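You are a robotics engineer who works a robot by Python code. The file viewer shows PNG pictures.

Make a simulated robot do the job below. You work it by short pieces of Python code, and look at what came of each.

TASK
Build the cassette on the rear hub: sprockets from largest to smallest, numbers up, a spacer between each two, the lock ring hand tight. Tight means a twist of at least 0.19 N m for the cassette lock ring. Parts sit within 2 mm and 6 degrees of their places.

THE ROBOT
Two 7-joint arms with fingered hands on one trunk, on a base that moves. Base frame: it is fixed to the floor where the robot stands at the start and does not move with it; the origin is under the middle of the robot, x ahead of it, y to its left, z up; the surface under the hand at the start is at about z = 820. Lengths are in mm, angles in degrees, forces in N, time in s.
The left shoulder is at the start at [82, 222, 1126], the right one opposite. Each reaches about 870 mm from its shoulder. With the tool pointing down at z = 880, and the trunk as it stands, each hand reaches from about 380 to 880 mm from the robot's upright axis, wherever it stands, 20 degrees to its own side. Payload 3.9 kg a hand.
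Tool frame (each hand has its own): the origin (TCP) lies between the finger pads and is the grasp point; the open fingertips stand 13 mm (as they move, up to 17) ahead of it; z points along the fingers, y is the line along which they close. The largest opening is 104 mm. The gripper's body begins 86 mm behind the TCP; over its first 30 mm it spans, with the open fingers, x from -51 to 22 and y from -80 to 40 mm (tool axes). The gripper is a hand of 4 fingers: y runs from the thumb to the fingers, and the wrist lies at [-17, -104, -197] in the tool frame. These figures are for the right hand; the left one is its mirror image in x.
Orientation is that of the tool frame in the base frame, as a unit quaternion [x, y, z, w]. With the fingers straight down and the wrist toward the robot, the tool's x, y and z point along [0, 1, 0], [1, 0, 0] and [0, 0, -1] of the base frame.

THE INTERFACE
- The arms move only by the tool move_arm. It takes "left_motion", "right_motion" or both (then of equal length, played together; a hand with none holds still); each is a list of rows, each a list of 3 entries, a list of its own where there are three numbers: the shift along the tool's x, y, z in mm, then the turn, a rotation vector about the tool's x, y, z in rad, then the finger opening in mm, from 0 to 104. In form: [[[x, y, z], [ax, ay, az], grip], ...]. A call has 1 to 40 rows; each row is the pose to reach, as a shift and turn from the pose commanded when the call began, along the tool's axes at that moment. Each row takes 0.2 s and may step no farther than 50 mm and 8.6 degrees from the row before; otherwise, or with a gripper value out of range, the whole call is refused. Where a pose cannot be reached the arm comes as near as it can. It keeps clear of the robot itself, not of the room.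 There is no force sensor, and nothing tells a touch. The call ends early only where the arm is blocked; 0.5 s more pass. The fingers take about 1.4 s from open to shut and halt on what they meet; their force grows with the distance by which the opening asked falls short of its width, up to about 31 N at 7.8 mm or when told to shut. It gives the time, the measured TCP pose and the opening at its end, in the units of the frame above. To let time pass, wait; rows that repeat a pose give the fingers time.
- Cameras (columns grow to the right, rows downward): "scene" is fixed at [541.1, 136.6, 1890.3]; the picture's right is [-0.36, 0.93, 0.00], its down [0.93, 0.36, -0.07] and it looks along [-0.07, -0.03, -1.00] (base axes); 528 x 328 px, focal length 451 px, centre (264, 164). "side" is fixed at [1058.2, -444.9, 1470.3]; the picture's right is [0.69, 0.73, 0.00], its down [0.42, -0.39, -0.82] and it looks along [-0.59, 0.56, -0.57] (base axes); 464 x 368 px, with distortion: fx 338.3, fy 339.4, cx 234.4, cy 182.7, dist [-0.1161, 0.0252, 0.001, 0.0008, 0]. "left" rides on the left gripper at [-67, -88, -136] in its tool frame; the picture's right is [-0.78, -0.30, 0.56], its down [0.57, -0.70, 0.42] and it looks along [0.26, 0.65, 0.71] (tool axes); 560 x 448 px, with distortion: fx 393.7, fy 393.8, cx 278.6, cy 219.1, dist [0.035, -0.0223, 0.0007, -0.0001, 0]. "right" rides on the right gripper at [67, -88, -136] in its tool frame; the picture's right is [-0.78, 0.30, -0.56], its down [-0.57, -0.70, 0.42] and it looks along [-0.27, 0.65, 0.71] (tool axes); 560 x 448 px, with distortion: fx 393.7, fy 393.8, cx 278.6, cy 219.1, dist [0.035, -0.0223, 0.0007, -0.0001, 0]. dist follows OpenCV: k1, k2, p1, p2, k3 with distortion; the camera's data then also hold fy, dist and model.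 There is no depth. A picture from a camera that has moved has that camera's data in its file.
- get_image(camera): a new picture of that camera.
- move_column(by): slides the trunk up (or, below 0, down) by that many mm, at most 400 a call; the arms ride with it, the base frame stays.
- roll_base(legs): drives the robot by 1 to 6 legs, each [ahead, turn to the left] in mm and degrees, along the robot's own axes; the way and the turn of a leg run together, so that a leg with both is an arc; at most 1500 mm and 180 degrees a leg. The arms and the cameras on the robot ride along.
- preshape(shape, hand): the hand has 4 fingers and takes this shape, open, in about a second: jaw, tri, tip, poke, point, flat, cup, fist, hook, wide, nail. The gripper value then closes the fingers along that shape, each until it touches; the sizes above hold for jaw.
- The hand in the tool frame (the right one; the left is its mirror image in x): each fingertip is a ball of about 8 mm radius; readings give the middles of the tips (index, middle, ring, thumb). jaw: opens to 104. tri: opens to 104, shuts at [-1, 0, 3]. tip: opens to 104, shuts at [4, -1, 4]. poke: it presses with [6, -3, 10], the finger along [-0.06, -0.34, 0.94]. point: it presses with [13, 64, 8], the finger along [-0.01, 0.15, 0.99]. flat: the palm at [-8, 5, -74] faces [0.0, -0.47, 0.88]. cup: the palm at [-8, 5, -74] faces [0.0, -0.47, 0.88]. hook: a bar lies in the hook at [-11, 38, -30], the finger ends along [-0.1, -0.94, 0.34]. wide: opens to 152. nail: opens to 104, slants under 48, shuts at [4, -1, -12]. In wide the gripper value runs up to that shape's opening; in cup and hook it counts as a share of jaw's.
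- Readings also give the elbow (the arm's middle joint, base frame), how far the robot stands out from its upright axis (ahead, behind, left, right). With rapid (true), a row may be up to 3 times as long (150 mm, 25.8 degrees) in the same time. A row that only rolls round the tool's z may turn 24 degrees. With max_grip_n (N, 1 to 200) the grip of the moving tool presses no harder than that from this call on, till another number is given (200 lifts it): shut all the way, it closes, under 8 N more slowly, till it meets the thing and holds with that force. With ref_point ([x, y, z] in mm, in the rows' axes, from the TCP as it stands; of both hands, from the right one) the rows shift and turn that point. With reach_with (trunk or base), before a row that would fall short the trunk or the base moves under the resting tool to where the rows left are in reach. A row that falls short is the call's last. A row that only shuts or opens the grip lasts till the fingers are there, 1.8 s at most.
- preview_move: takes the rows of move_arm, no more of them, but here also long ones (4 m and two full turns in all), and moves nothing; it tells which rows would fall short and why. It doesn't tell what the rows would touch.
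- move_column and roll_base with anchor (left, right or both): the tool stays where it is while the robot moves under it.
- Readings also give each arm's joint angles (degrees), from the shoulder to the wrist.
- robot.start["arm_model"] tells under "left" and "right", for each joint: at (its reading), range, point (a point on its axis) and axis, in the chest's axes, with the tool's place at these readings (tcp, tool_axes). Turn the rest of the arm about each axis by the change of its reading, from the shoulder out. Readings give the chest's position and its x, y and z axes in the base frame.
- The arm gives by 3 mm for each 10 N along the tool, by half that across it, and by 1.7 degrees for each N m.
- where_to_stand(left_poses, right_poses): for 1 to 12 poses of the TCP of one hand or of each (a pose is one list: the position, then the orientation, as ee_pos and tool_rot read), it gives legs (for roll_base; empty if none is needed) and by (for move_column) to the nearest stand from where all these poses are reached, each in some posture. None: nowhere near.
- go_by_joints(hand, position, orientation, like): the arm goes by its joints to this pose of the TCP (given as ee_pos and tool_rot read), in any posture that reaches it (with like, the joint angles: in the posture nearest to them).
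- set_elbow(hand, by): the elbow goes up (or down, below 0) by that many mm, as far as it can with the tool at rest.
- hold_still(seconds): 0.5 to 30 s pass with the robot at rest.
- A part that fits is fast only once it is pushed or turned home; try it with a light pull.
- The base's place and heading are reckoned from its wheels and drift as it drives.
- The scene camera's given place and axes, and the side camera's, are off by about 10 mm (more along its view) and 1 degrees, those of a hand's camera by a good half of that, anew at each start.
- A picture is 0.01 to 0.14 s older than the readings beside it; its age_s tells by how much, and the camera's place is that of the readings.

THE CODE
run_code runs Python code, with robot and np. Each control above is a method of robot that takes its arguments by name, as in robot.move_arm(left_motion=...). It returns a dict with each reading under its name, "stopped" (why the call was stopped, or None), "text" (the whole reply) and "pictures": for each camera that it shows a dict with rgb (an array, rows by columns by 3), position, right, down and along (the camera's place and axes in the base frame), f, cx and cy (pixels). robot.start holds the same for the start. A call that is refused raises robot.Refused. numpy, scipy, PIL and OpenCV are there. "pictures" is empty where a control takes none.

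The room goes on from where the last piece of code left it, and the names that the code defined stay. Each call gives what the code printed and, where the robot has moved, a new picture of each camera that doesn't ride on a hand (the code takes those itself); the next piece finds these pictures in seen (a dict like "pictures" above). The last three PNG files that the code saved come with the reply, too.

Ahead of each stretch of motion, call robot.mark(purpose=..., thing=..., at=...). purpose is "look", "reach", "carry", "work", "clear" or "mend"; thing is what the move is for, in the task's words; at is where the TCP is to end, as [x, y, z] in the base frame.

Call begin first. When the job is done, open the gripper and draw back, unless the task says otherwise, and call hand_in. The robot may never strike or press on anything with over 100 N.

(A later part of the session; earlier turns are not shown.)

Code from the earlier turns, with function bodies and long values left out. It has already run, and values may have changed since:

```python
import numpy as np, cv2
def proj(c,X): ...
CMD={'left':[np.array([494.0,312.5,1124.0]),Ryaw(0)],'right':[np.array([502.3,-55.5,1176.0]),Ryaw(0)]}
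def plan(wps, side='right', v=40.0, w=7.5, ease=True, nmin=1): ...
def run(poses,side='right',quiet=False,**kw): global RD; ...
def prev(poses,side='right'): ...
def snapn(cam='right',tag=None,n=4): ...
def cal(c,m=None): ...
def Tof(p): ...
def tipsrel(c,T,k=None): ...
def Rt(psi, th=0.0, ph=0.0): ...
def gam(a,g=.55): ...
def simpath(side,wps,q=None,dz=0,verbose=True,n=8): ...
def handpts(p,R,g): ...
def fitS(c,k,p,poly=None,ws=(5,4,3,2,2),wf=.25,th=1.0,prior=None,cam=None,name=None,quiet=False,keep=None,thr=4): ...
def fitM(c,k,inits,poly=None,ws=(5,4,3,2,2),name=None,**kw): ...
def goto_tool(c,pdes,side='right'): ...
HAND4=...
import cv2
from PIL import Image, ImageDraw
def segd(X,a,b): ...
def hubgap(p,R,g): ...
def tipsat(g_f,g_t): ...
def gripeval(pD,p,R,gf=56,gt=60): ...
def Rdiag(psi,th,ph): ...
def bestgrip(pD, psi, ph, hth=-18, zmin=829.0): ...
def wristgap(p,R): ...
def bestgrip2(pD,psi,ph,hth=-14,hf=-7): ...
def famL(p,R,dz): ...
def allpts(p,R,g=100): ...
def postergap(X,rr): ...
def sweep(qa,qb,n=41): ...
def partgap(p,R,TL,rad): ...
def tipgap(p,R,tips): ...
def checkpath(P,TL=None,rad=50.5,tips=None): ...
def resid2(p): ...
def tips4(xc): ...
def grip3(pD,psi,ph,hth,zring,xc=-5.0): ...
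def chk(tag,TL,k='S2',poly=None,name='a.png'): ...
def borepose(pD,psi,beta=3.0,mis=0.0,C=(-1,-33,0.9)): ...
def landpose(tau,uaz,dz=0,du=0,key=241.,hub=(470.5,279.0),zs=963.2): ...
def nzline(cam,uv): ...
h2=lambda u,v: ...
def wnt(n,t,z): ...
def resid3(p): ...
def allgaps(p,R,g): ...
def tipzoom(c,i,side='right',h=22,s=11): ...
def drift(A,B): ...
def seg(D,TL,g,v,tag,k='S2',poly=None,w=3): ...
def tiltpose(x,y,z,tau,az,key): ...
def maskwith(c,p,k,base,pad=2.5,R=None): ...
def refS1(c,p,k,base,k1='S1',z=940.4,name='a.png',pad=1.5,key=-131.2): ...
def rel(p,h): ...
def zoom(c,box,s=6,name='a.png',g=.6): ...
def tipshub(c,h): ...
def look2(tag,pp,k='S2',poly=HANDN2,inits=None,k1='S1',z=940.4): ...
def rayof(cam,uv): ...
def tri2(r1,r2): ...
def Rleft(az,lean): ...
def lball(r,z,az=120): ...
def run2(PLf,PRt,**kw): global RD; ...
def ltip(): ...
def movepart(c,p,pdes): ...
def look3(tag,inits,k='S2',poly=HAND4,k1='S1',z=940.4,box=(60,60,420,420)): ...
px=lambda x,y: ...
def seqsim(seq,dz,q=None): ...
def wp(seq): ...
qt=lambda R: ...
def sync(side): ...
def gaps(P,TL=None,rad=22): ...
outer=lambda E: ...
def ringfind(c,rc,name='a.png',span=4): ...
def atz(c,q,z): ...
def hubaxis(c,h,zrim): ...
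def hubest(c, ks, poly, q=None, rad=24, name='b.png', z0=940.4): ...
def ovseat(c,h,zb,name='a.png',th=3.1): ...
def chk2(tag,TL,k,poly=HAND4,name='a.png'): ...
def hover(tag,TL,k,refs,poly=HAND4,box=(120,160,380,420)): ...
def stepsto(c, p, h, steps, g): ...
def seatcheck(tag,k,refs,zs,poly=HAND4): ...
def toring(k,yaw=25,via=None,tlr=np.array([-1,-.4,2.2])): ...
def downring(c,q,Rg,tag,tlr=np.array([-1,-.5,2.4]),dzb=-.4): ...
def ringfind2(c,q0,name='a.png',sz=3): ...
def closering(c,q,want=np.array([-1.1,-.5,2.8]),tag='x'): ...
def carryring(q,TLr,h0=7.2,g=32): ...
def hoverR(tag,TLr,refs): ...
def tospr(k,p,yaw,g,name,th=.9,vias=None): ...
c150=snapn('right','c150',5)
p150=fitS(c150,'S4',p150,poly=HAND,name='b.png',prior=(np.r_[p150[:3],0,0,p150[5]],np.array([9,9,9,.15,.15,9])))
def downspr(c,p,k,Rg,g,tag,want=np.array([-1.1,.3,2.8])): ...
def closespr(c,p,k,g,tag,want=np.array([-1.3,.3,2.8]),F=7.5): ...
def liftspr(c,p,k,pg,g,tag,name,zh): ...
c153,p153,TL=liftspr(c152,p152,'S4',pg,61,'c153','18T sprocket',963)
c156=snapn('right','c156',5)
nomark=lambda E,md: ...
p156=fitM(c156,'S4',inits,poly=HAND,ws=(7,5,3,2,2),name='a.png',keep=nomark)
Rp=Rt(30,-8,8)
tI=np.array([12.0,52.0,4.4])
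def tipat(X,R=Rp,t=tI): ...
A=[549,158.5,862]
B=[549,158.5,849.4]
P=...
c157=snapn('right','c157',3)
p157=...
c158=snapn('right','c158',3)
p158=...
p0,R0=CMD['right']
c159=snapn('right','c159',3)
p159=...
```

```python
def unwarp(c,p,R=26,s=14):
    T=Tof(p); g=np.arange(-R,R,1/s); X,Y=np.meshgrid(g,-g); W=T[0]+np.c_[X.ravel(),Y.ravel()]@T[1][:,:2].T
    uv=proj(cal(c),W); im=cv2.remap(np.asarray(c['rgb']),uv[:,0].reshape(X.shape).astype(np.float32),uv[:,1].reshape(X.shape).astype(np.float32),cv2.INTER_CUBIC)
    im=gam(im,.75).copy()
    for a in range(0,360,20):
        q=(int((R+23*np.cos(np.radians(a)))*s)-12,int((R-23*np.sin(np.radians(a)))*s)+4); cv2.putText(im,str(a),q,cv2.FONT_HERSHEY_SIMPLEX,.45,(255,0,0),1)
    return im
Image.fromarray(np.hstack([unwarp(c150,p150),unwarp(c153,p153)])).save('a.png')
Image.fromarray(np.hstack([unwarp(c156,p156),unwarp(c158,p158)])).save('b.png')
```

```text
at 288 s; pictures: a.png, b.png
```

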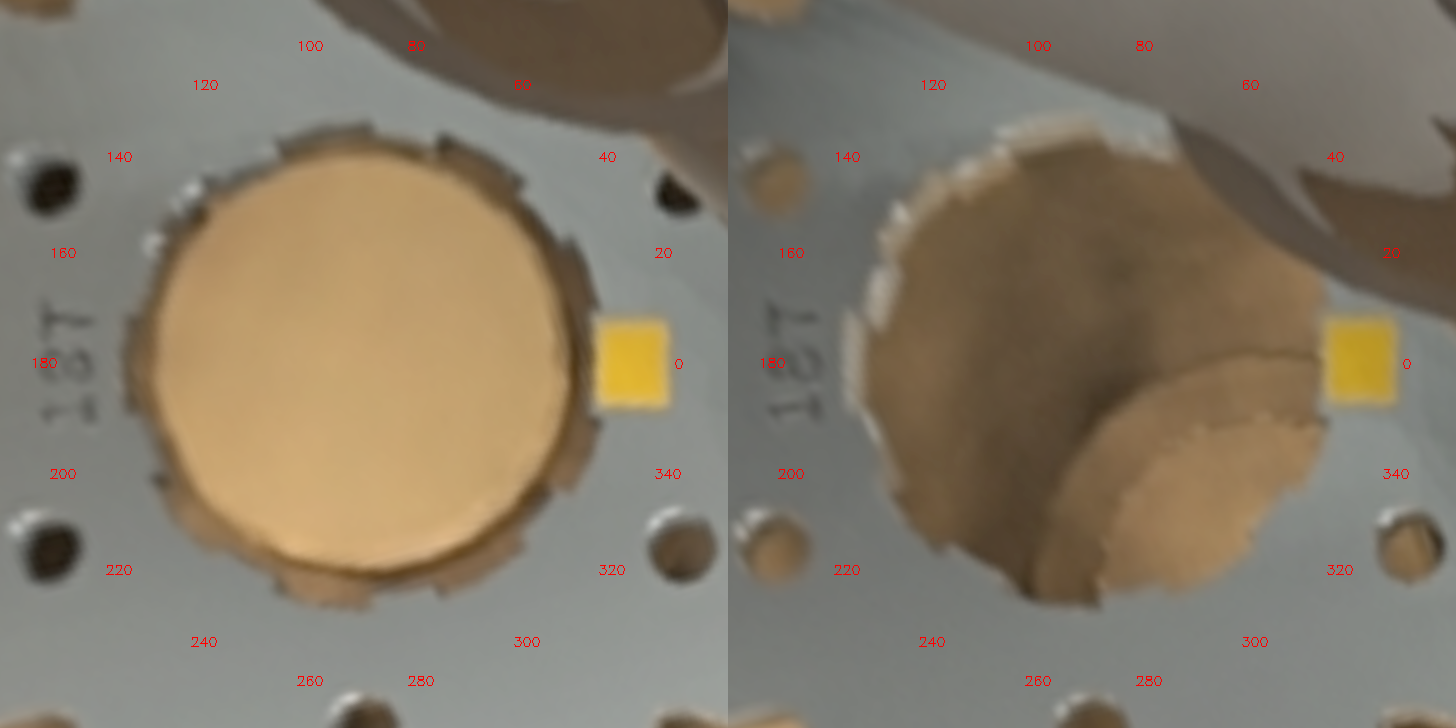

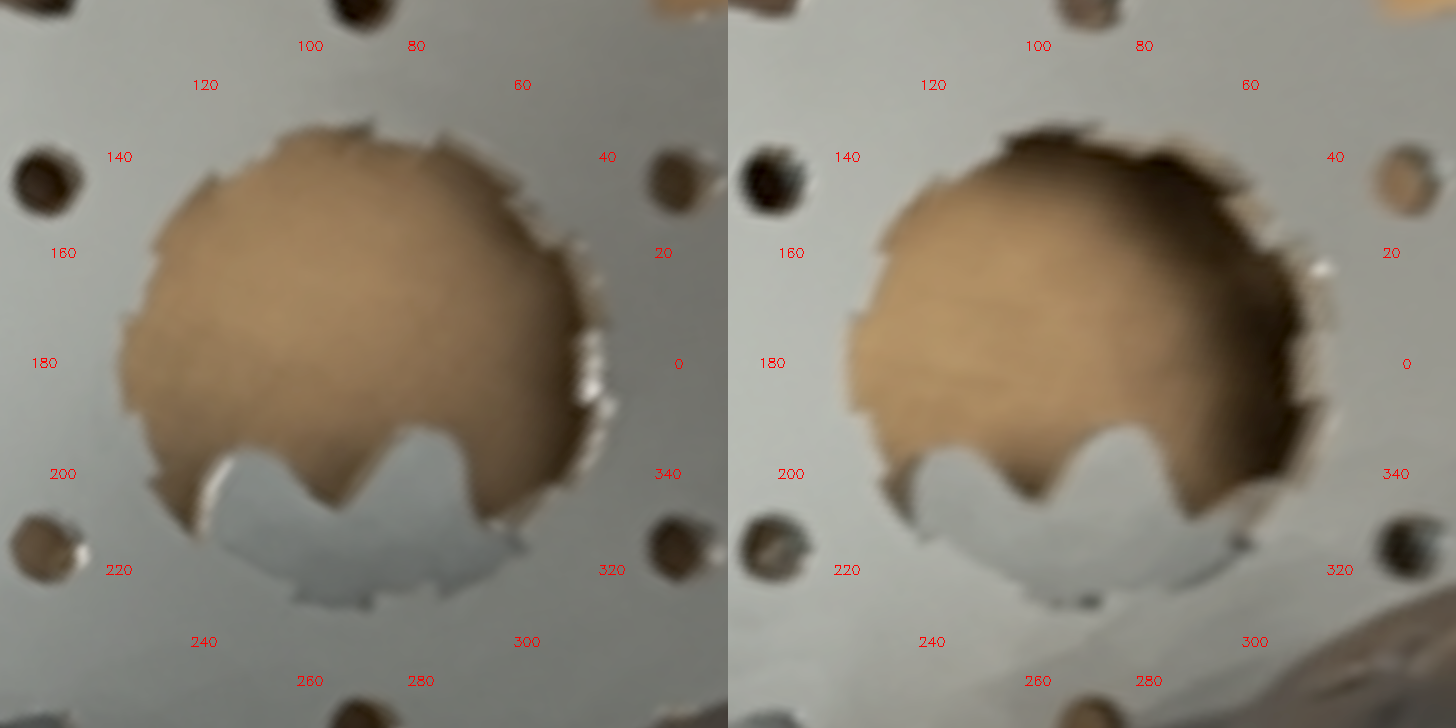

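```python
import inspect
c=snapn('right','z0'); zoom(c,(0,0,560,448),2,'a.png',.7)
cs=snapn('scene','zs'); zoom(cs,(130,100,400,260),4,'b.png',.8)
cd=snapn('side','zd'); zoom(cd,(100,80,400,330),4,'c.png',.8)
```

```text
at 288 s; pictures: a.png, b.png, c.png
```

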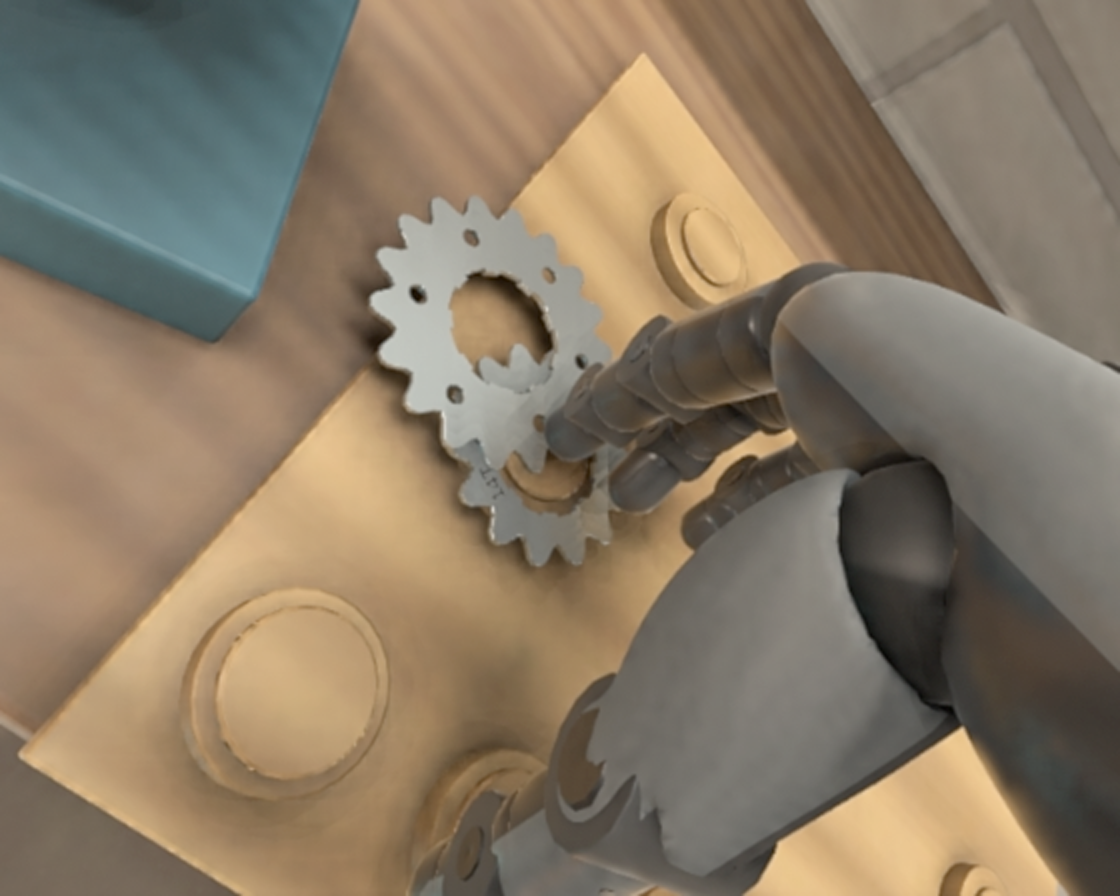

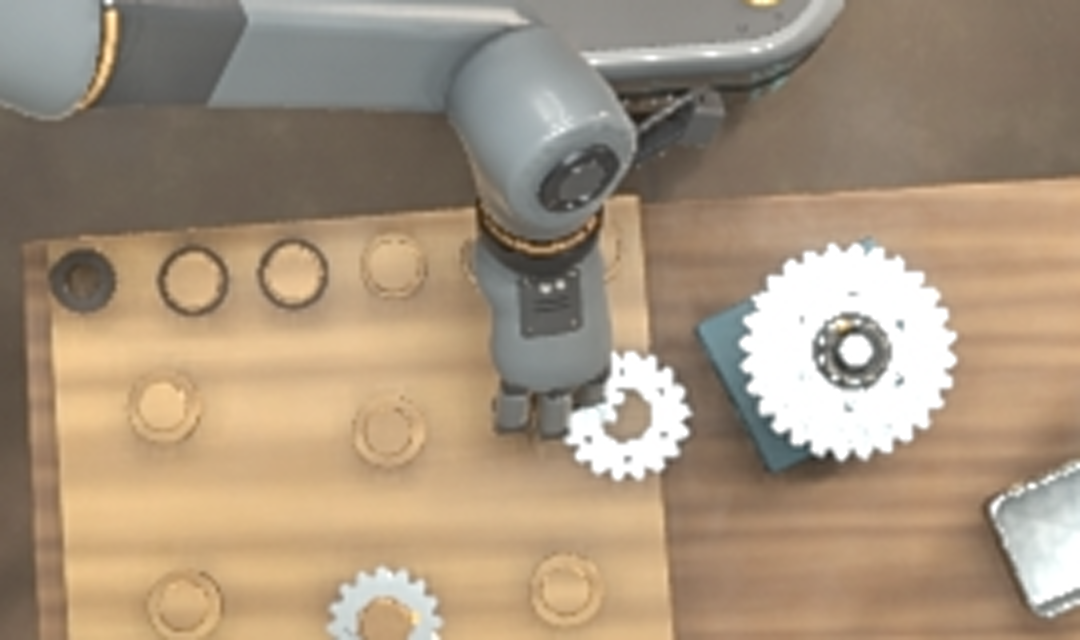

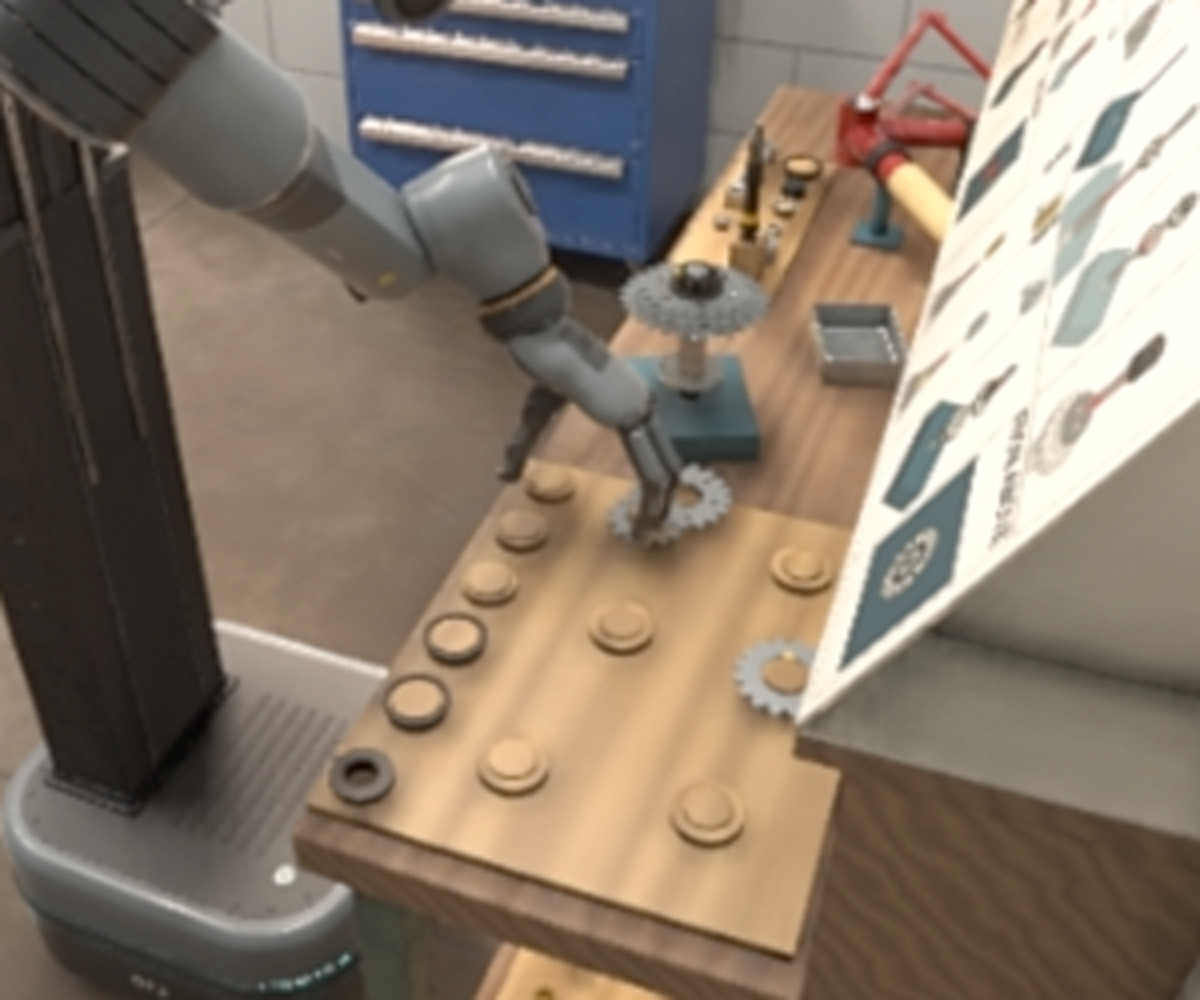

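```python
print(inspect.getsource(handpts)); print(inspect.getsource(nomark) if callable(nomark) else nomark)
pF=fitS(c,'S4',[547.6,182.2,842.5,0,0,-5],poly=HAND4,keep=nomark,name='a.png'); tipsrel(c,Tof(pF))
print(robot.start['arm_model']['right']['range'],robot.start['arm_model']['left']['range'])
def U(a): return np.array([np.cos(np.radians(a)),np.sin(np.radians(a)),0])
Rp=Rt(72,-6)
mid=np.array([-.4,37,4.1]); tgt=np.r_[pF[:2],841.]+U(72)*47.5-Rp@mid
print(tgt, 'thumb',tgt+Rp@[-.7,-37,3.3])
p0,R0=CMD['right']
P=plan([(p0+[0,0,6],R0,88),(p0+[1,2,13],Rt(31,-7.5,7),87),(p0*.5+tgt*.5+[0,0,18],Rt(52,-5,3),70),(tgt+[0,0,20],Rp,57)],v=16,w=5)
gaps(P); print(prev(P)[:400])
simpath('right',[(tgt+[0,0,20],Rp),(tgt,Rp),(tgt+U(262)*28,Rp)])
```

```text
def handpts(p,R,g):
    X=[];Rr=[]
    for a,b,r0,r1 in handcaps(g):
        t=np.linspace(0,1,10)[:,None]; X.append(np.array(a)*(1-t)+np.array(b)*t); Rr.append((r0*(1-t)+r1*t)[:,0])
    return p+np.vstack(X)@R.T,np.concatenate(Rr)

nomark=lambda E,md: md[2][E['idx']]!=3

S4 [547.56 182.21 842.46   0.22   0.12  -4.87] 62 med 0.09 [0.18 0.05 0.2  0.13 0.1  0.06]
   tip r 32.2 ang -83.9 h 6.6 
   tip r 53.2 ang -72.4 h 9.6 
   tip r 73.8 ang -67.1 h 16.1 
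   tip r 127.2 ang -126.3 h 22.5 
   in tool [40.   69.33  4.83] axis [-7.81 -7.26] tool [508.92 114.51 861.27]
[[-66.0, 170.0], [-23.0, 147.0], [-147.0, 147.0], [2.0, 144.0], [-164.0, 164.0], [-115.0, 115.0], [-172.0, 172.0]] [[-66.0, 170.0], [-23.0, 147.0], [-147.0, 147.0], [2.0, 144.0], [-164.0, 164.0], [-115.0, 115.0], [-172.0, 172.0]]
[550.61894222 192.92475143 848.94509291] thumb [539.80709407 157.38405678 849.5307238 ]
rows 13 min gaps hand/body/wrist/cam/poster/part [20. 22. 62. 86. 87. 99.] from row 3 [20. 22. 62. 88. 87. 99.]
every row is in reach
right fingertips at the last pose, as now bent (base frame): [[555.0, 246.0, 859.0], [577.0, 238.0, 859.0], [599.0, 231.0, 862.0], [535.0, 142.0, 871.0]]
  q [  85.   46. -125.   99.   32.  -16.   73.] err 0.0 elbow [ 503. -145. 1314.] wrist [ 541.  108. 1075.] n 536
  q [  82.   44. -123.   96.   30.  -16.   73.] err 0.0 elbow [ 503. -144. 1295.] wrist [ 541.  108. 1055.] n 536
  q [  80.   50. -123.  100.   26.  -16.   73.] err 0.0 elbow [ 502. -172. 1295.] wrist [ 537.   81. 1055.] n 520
at 288 s; pictures: scene, side, a.png
```

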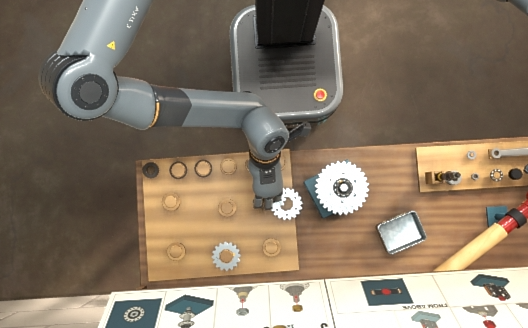

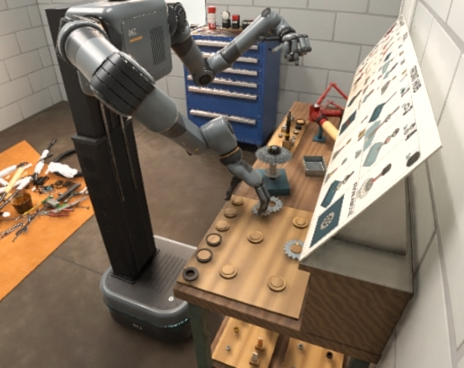

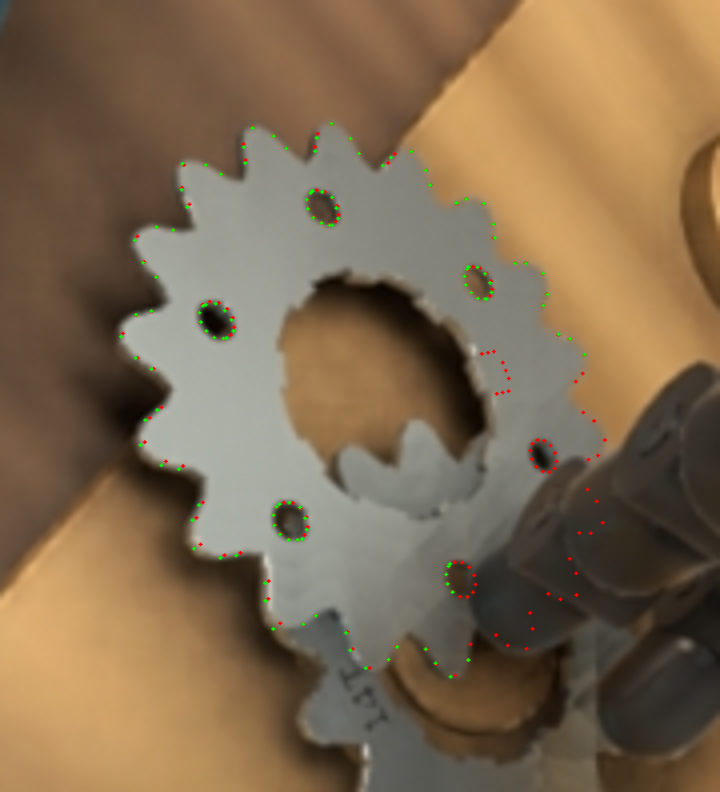

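```python
robot.mark(purpose='mend',thing='18T sprocket',at=[551,193,849])
P=[(p0+[0,0,3],R0,88),(p0+[0,0,6.5],R0,88)]+P[2:]
print([np.round(x[0],1) for x in P[:5]])
run(P)
c=snapn('right','z1'); zoom(c,(100,100,420,420),3,'b.png',.7)
pL=fitM(c,'S4',[tiltpose(547.6+dx,183+dy,837.5,13,269,-5) for dx,dy in((0,0),(2,0),(-2,0),(0,2),(0,-2))],poly=HAND4,keep=nomark,name='a.png'); tipsrel(c,Tof(pL))
```

```text
[array([508.6, 113. , 862. ]), array([508.6, 113. , 865.5]), array([511.6, 118.8, 872. ]), array([514.6, 124.7, 872. ]), array([519. , 132.8, 872. ])]
t 291.6 stop None pos [551.1, 192.5, 869.1] d [ 0.5 -0.4  0.2] yaw 71.8 drot [-0.02  0.09 -0.21] grip 57.1
   tips [[10.3, 36.7, 3.8], [-11.1, 36.3, 4.0], [-33.3, 35.7, 1.6], [-0.1, -37.7, 3.4]] q [85.2, 45.5, -125.2, 98.8, 30.0, -15.2, 75.7] elbow [506.1, -143.0, 1320.0] chest [37.4, 6.8, 1301.2]
score 32 S4 [546.78 182.94 836.04  13.39   0.93  -4.54] 37 med 0.58 [0.13 0.06 0.27 0.32 0.34 0.1 ]
   tip r 53.9 ang 88.1 h 13.6 
   tip r 53.6 ang 65.2 h 15.4 
   tip r 62.0 ang 45.0 h 19.8 
   tip r 17.7 ang -109.9 h 38.3 
   in tool [ 1.09 -8.91 34.22] axis [ -4.91 -18.01] tool [551.72 194.37 869.16]
at 292 s; pictures: scene, side, b.png, a.png
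```

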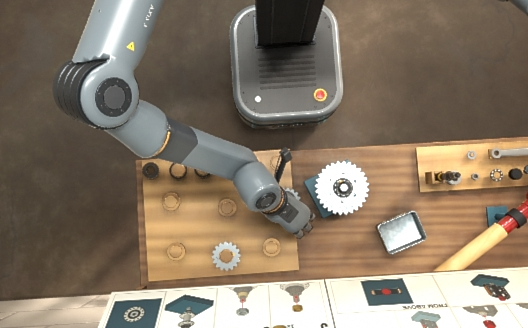

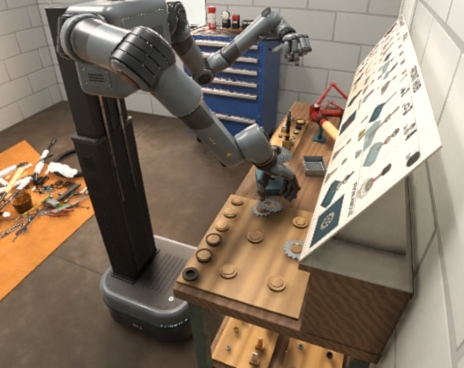

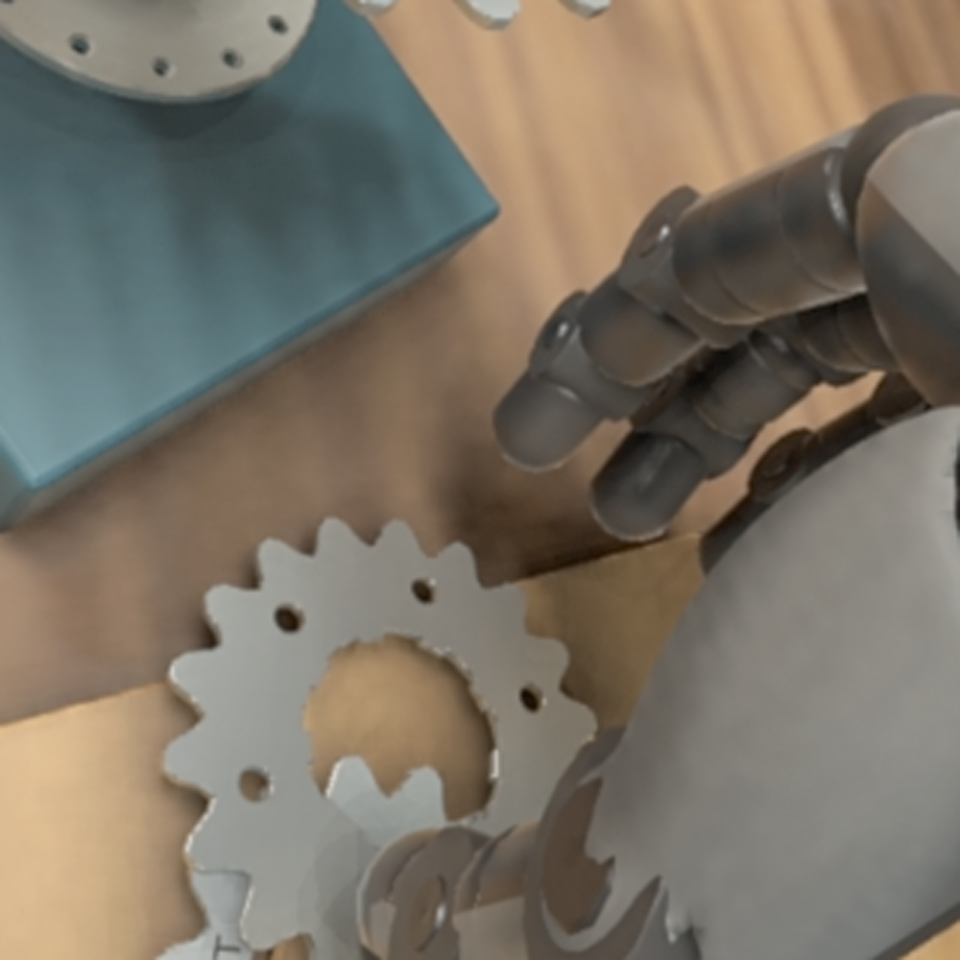

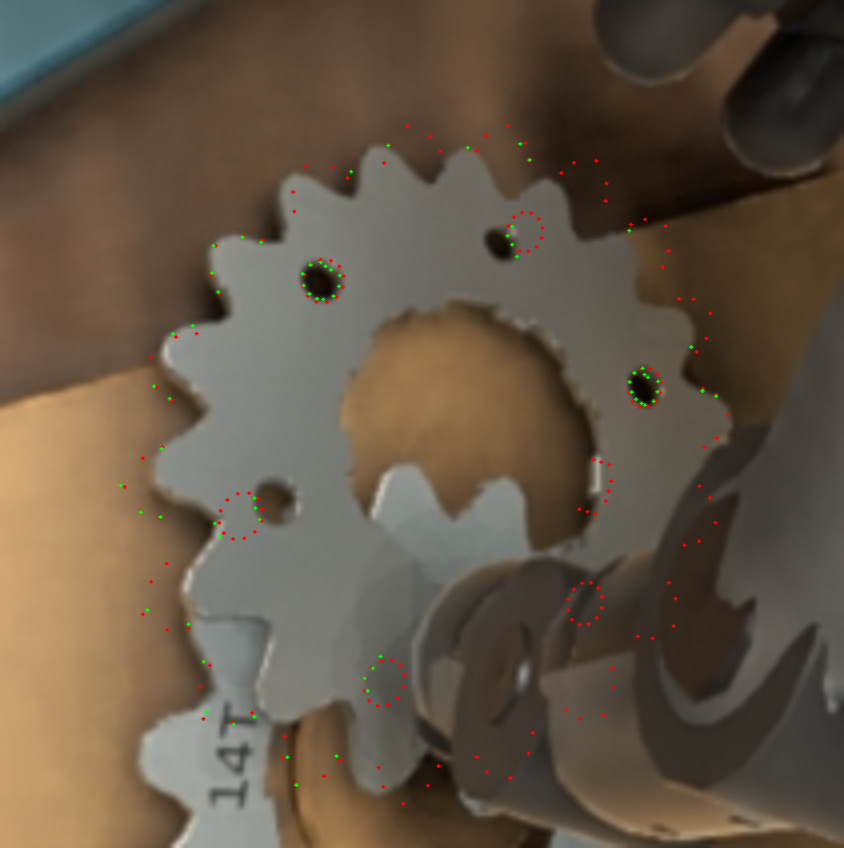

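```python
pL=fitM(c,'S4',[tiltpose(547.6+dx,183+dy,837.5,13,89,-5) for dx,dy in((0,0),(2,0),(-2,0),(0,2),(0,-2))],poly=HAND4,keep=nomark,name='a.png'); tipsrel(c,Tof(pL))
```

```text
score 88 S4 [547.58 183.61 839.58 -13.01   0.51  -5.19] 55 med 0.06 [0.14 0.08 0.37 0.21 0.15 0.05]
   tip r 42.4 ang 88.0 h 32.4 
   tip r 43.5 ang 59.2 h 30.8 
   tip r 54.1 ang 35.9 h 31.7 
   tip r 32.3 ang -98.8 h 23.6 
   in tool [ 0.54 -8.39 30.61] axis [3.63 6.59] tool [551.72 194.37 869.16]
at 292 s; pictures: a.png
```

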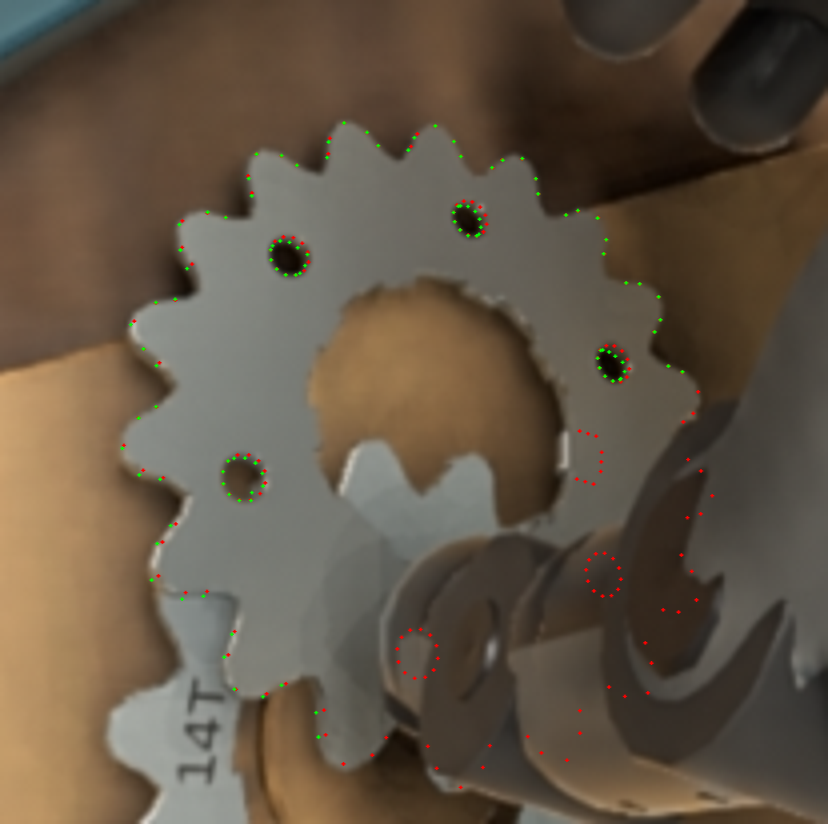

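```python
p1,R1=CMD['right']
run([(p1+[0,0,-dz],R1,57) for dz in (6,12,15.5,18,20.2)])
c=snapn('right','z2'); zoom(c,(100,100,420,420),3,'b.png',.7)
pF=fitM(c,'S4',[tiltpose(547.6+dx,183+dy,842.5,0,89,-5) for dx,dy in((0,0),(2,0),(-2,0),(0,2),(0,-2))],poly=HAND4,keep=nomark,name='a.png'); tipsrel(c,Tof(pF),'S4')
```

```text
t 293.1 stop None pos [551.2, 192.7, 849.8] d [ 0.6 -0.2  1.1] yaw 71.8 drot [-0.02  0.09 -0.21] grip 57.7
   tips [[10.3, 36.7, 3.8], [-11.1, 36.3, 4.0], [-33.3, 35.7, 1.6], [-0.1, -37.7, 3.4]] q [81.7, 43.9, -123.8, 95.6, 28.7, -15.2, 75.3] elbow [504.1, -139.6, 1299.4] chest [36.9, 7.0, 1301.3]
score 80 S4 [547.07 183.75 842.17   0.28  -0.44  -4.29] 50 med 0.10 [0.1  0.06 0.21 0.23 0.15 0.06]
   tip r 48.9 ang 87.3 h -0.9 frac 0.37
   tip r 49.0 ang 62.1 h -1.2 frac 0.10
   tip r 58.3 ang 40.3 h 1.1 frac 0.01
   tip r 25.9 ang -101.8 h 7.9 frac 0.91
   in tool [  0.79 -11.07   8.3 ] axis [ 0.41 -6.48] tool [551.54 194.79 849.25]
at 293 s; pictures: scene, side, b.png, a.png
```

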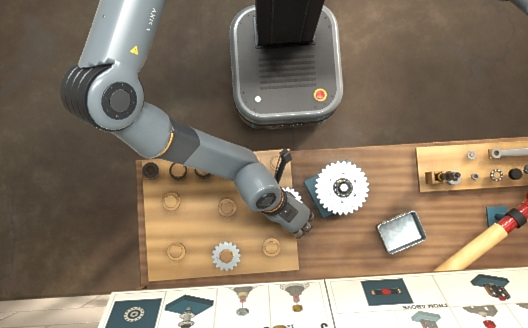

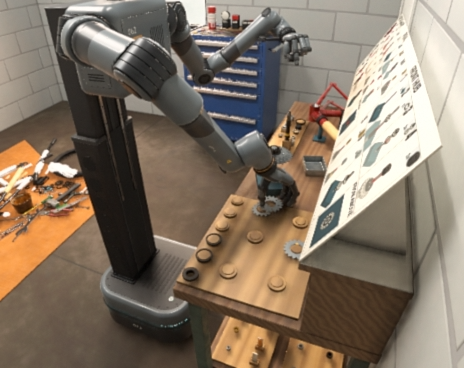

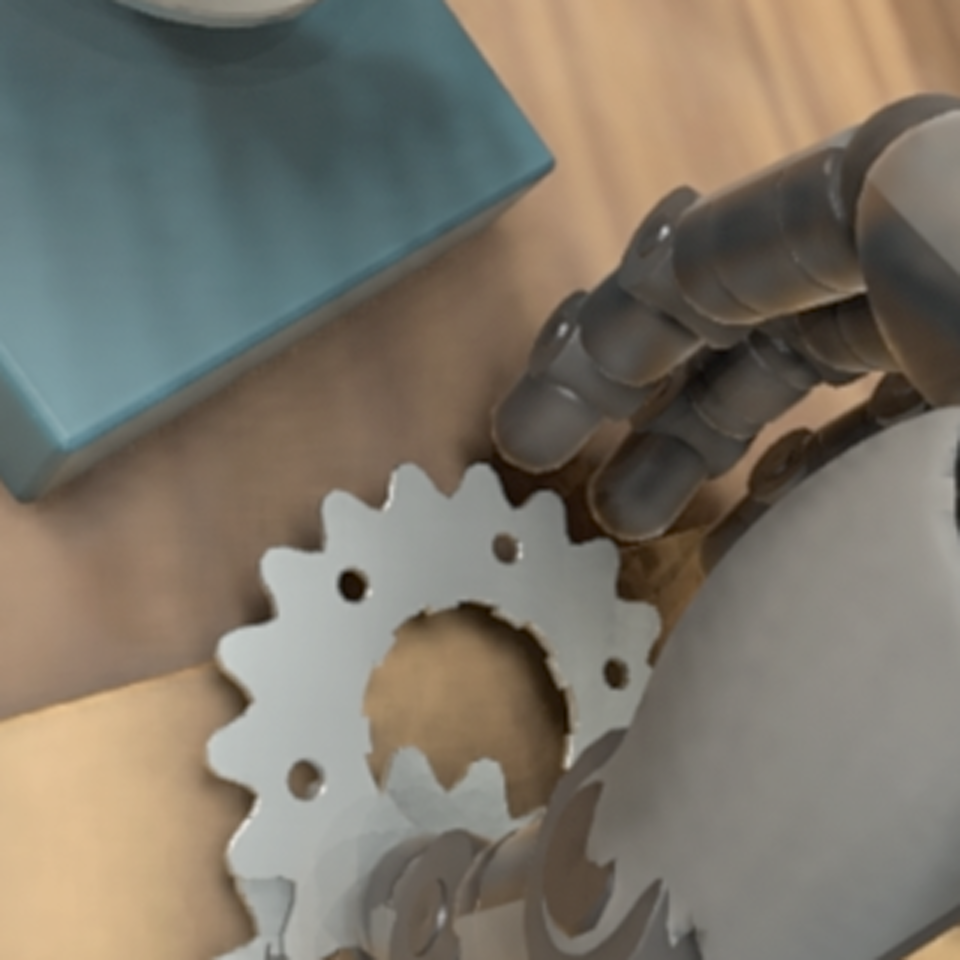

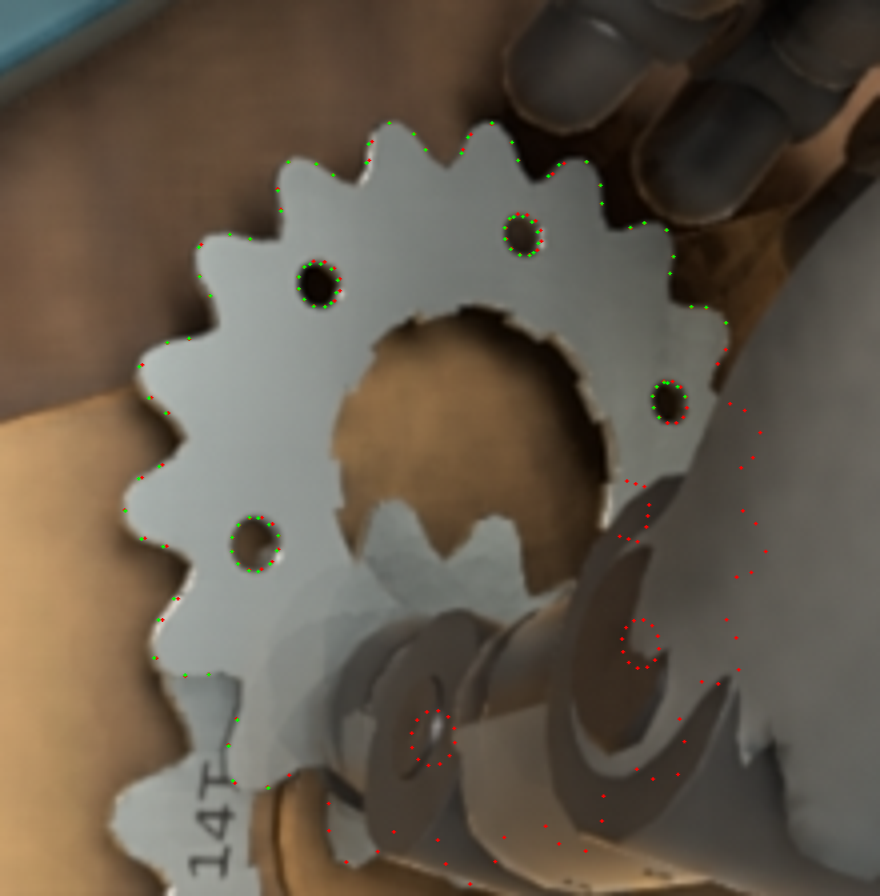

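```python
p1,R1=CMD['right']
run([(p1+U(265)*d,R1,57) for d in (3,7,13,19,25,30,33)])
c=snapn('right','z3'); zoom(c,(100,100,420,420),3,'b.png',.7)
pF=fitM(c,'S4',[tiltpose(544.5+dx,155+dy,842.3,0,89,-5+da) for dx,dy in((0,0),(2,0),(-2,0),(0,2),(0,-2)) for da in (-6,0,6)],poly=HAND4,keep=nomark,name='a.png'); tipsrel(c,Tof(pF),'S4')
```

```text
t 295.0 stop None pos [547.5, 158.9, 849.3] d [-0.2 -1.2  0.6] yaw 71.7 drot [-0.02  0.08 -0.32] grip 47.0
   tips [[9.0, 29.4, 3.5], [-11.1, 31.6, 2.8], [-32.2, 32.4, 1.5], [0.6, -28.6, 2.0]] q [79.2, 50.2, -122.8, 100.2, 24.3, -16.0, 74.6] elbow [501.6, -173.3, 1300.0] chest [36.9, 6.7, 1301.3]
score 76 S4 [541.67 153.33 846.55  11.32  -5.05  -2.07] 49 med 0.14 [0.09 0.06 0.18 0.28 0.22 0.08]
   tip r 35.6 ang 84.1 h -11.8 frac 0.20
   tip r 39.7 ang 53.6 h -12.3 frac 0.68
   tip r 51.8 ang 31.5 h -11.9 frac 0.57
   tip r 19.7 ang -99.6 h 7.7 frac 0.02
   in tool [ 2.77 -7.55  3.18] axis [  1.35 -18.11] tool [546.77 159.91 848.91]
at 295 s; pictures: scene, side, b.png, a.png
```

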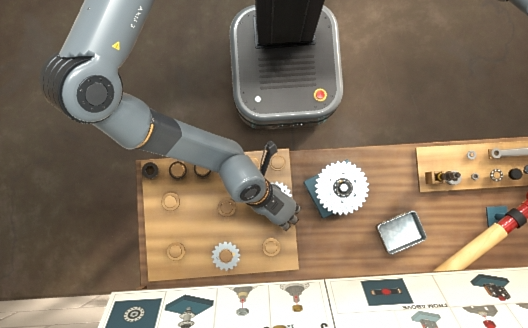

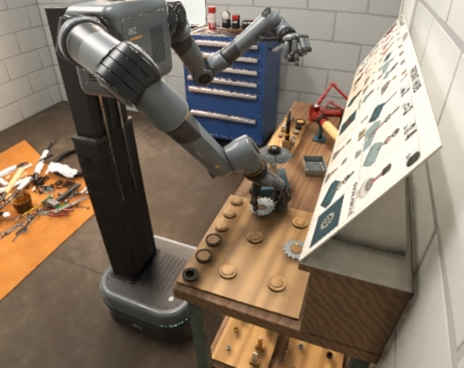

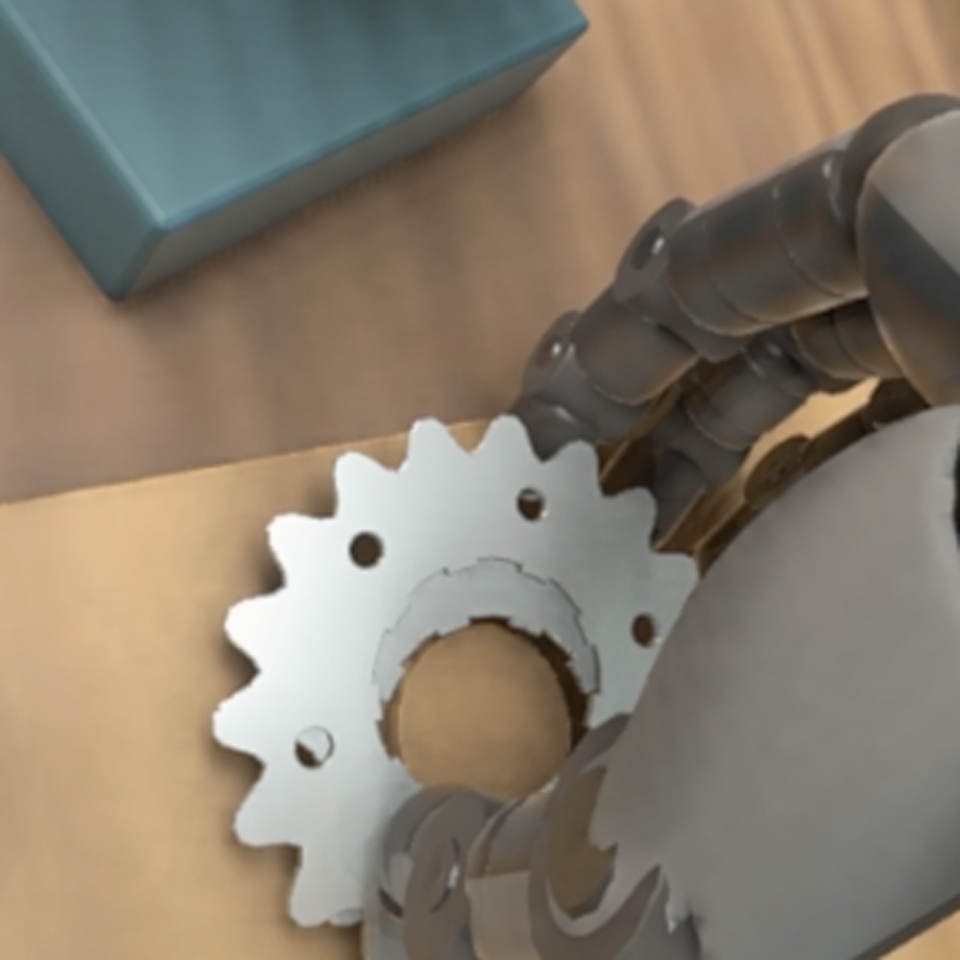

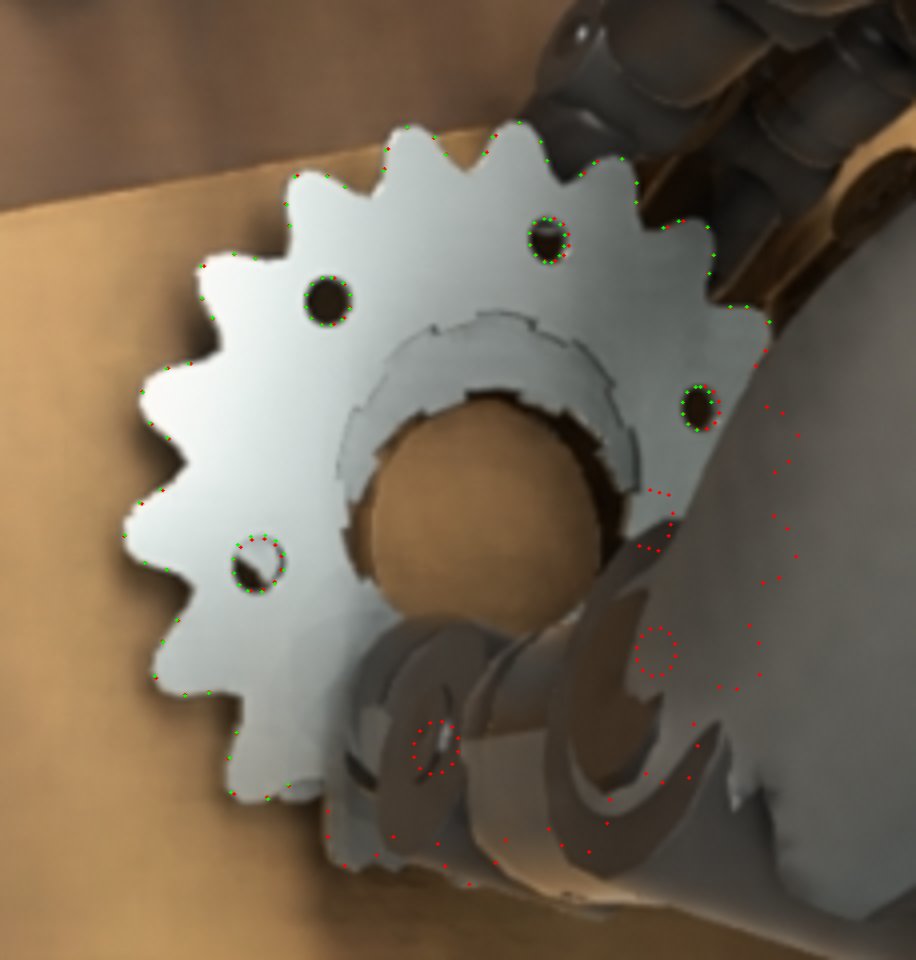

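```python
p1,R1=CMD['right']
run([(p1+[0,0,.3],R1,61),(p1+[0,0,.8],R1,65),(p1+[0,0,2.5],R1,68),(p1+[0,0,5],R1,74)])
c=snapn('right','z4'); zoom(c,(100,100,420,420),3,'b.png',.7)
pF=fitM(c,'S4',[tiltpose(542+dx,153+dy,842.0,0,89,-2+da) for dx,dy in((0,0),(2,0),(-2,0),(0,2),(0,-2)) for da in (-6,0,6)],poly=HAND4,keep=nomark,name='a.png'); tipsrel(c,Tof(pF),'S4')
```

```text
t 297.1 stop None pos [546.5, 159.7, 853.1] d [-1.2 -0.4 -0.6] yaw 71.8 drot [-0.02  0.09 -0.21] grip 72.8
   tips [[10.4, 44.3, 3.9], [-11.4, 44.0, 3.8], [-33.1, 43.7, -0.1], [-0.8, -44.8, 2.4]] q [79.8, 50.5, -122.9, 100.8, 24.5, -16.1, 74.6] elbow [502.0, -176.0, 1300.1] chest [37.4, 7.0, 1301.2]
score 83 S4 [541.63 149.9  841.8    0.34  -1.56  -1.55] 54 med 0.11 [0.08 0.05 0.18 0.22 0.16 0.06]
   tip r 57.2 ang 81.7 h 1.8 frac 0.09
   tip r 57.8 ang 59.9 h 1.4 frac 0.99
   tip r 66.5 ang 41.3 h 4.7 frac 0.07
   tip r 31.9 ang -101.2 h 13.5 frac 0.94
   in tool [  1.93 -11.67  12.13] axis [ 1.42 -6.77] tool [547.51 161.51 852.64]
at 297 s; pictures: scene, side, b.png, a.png
```

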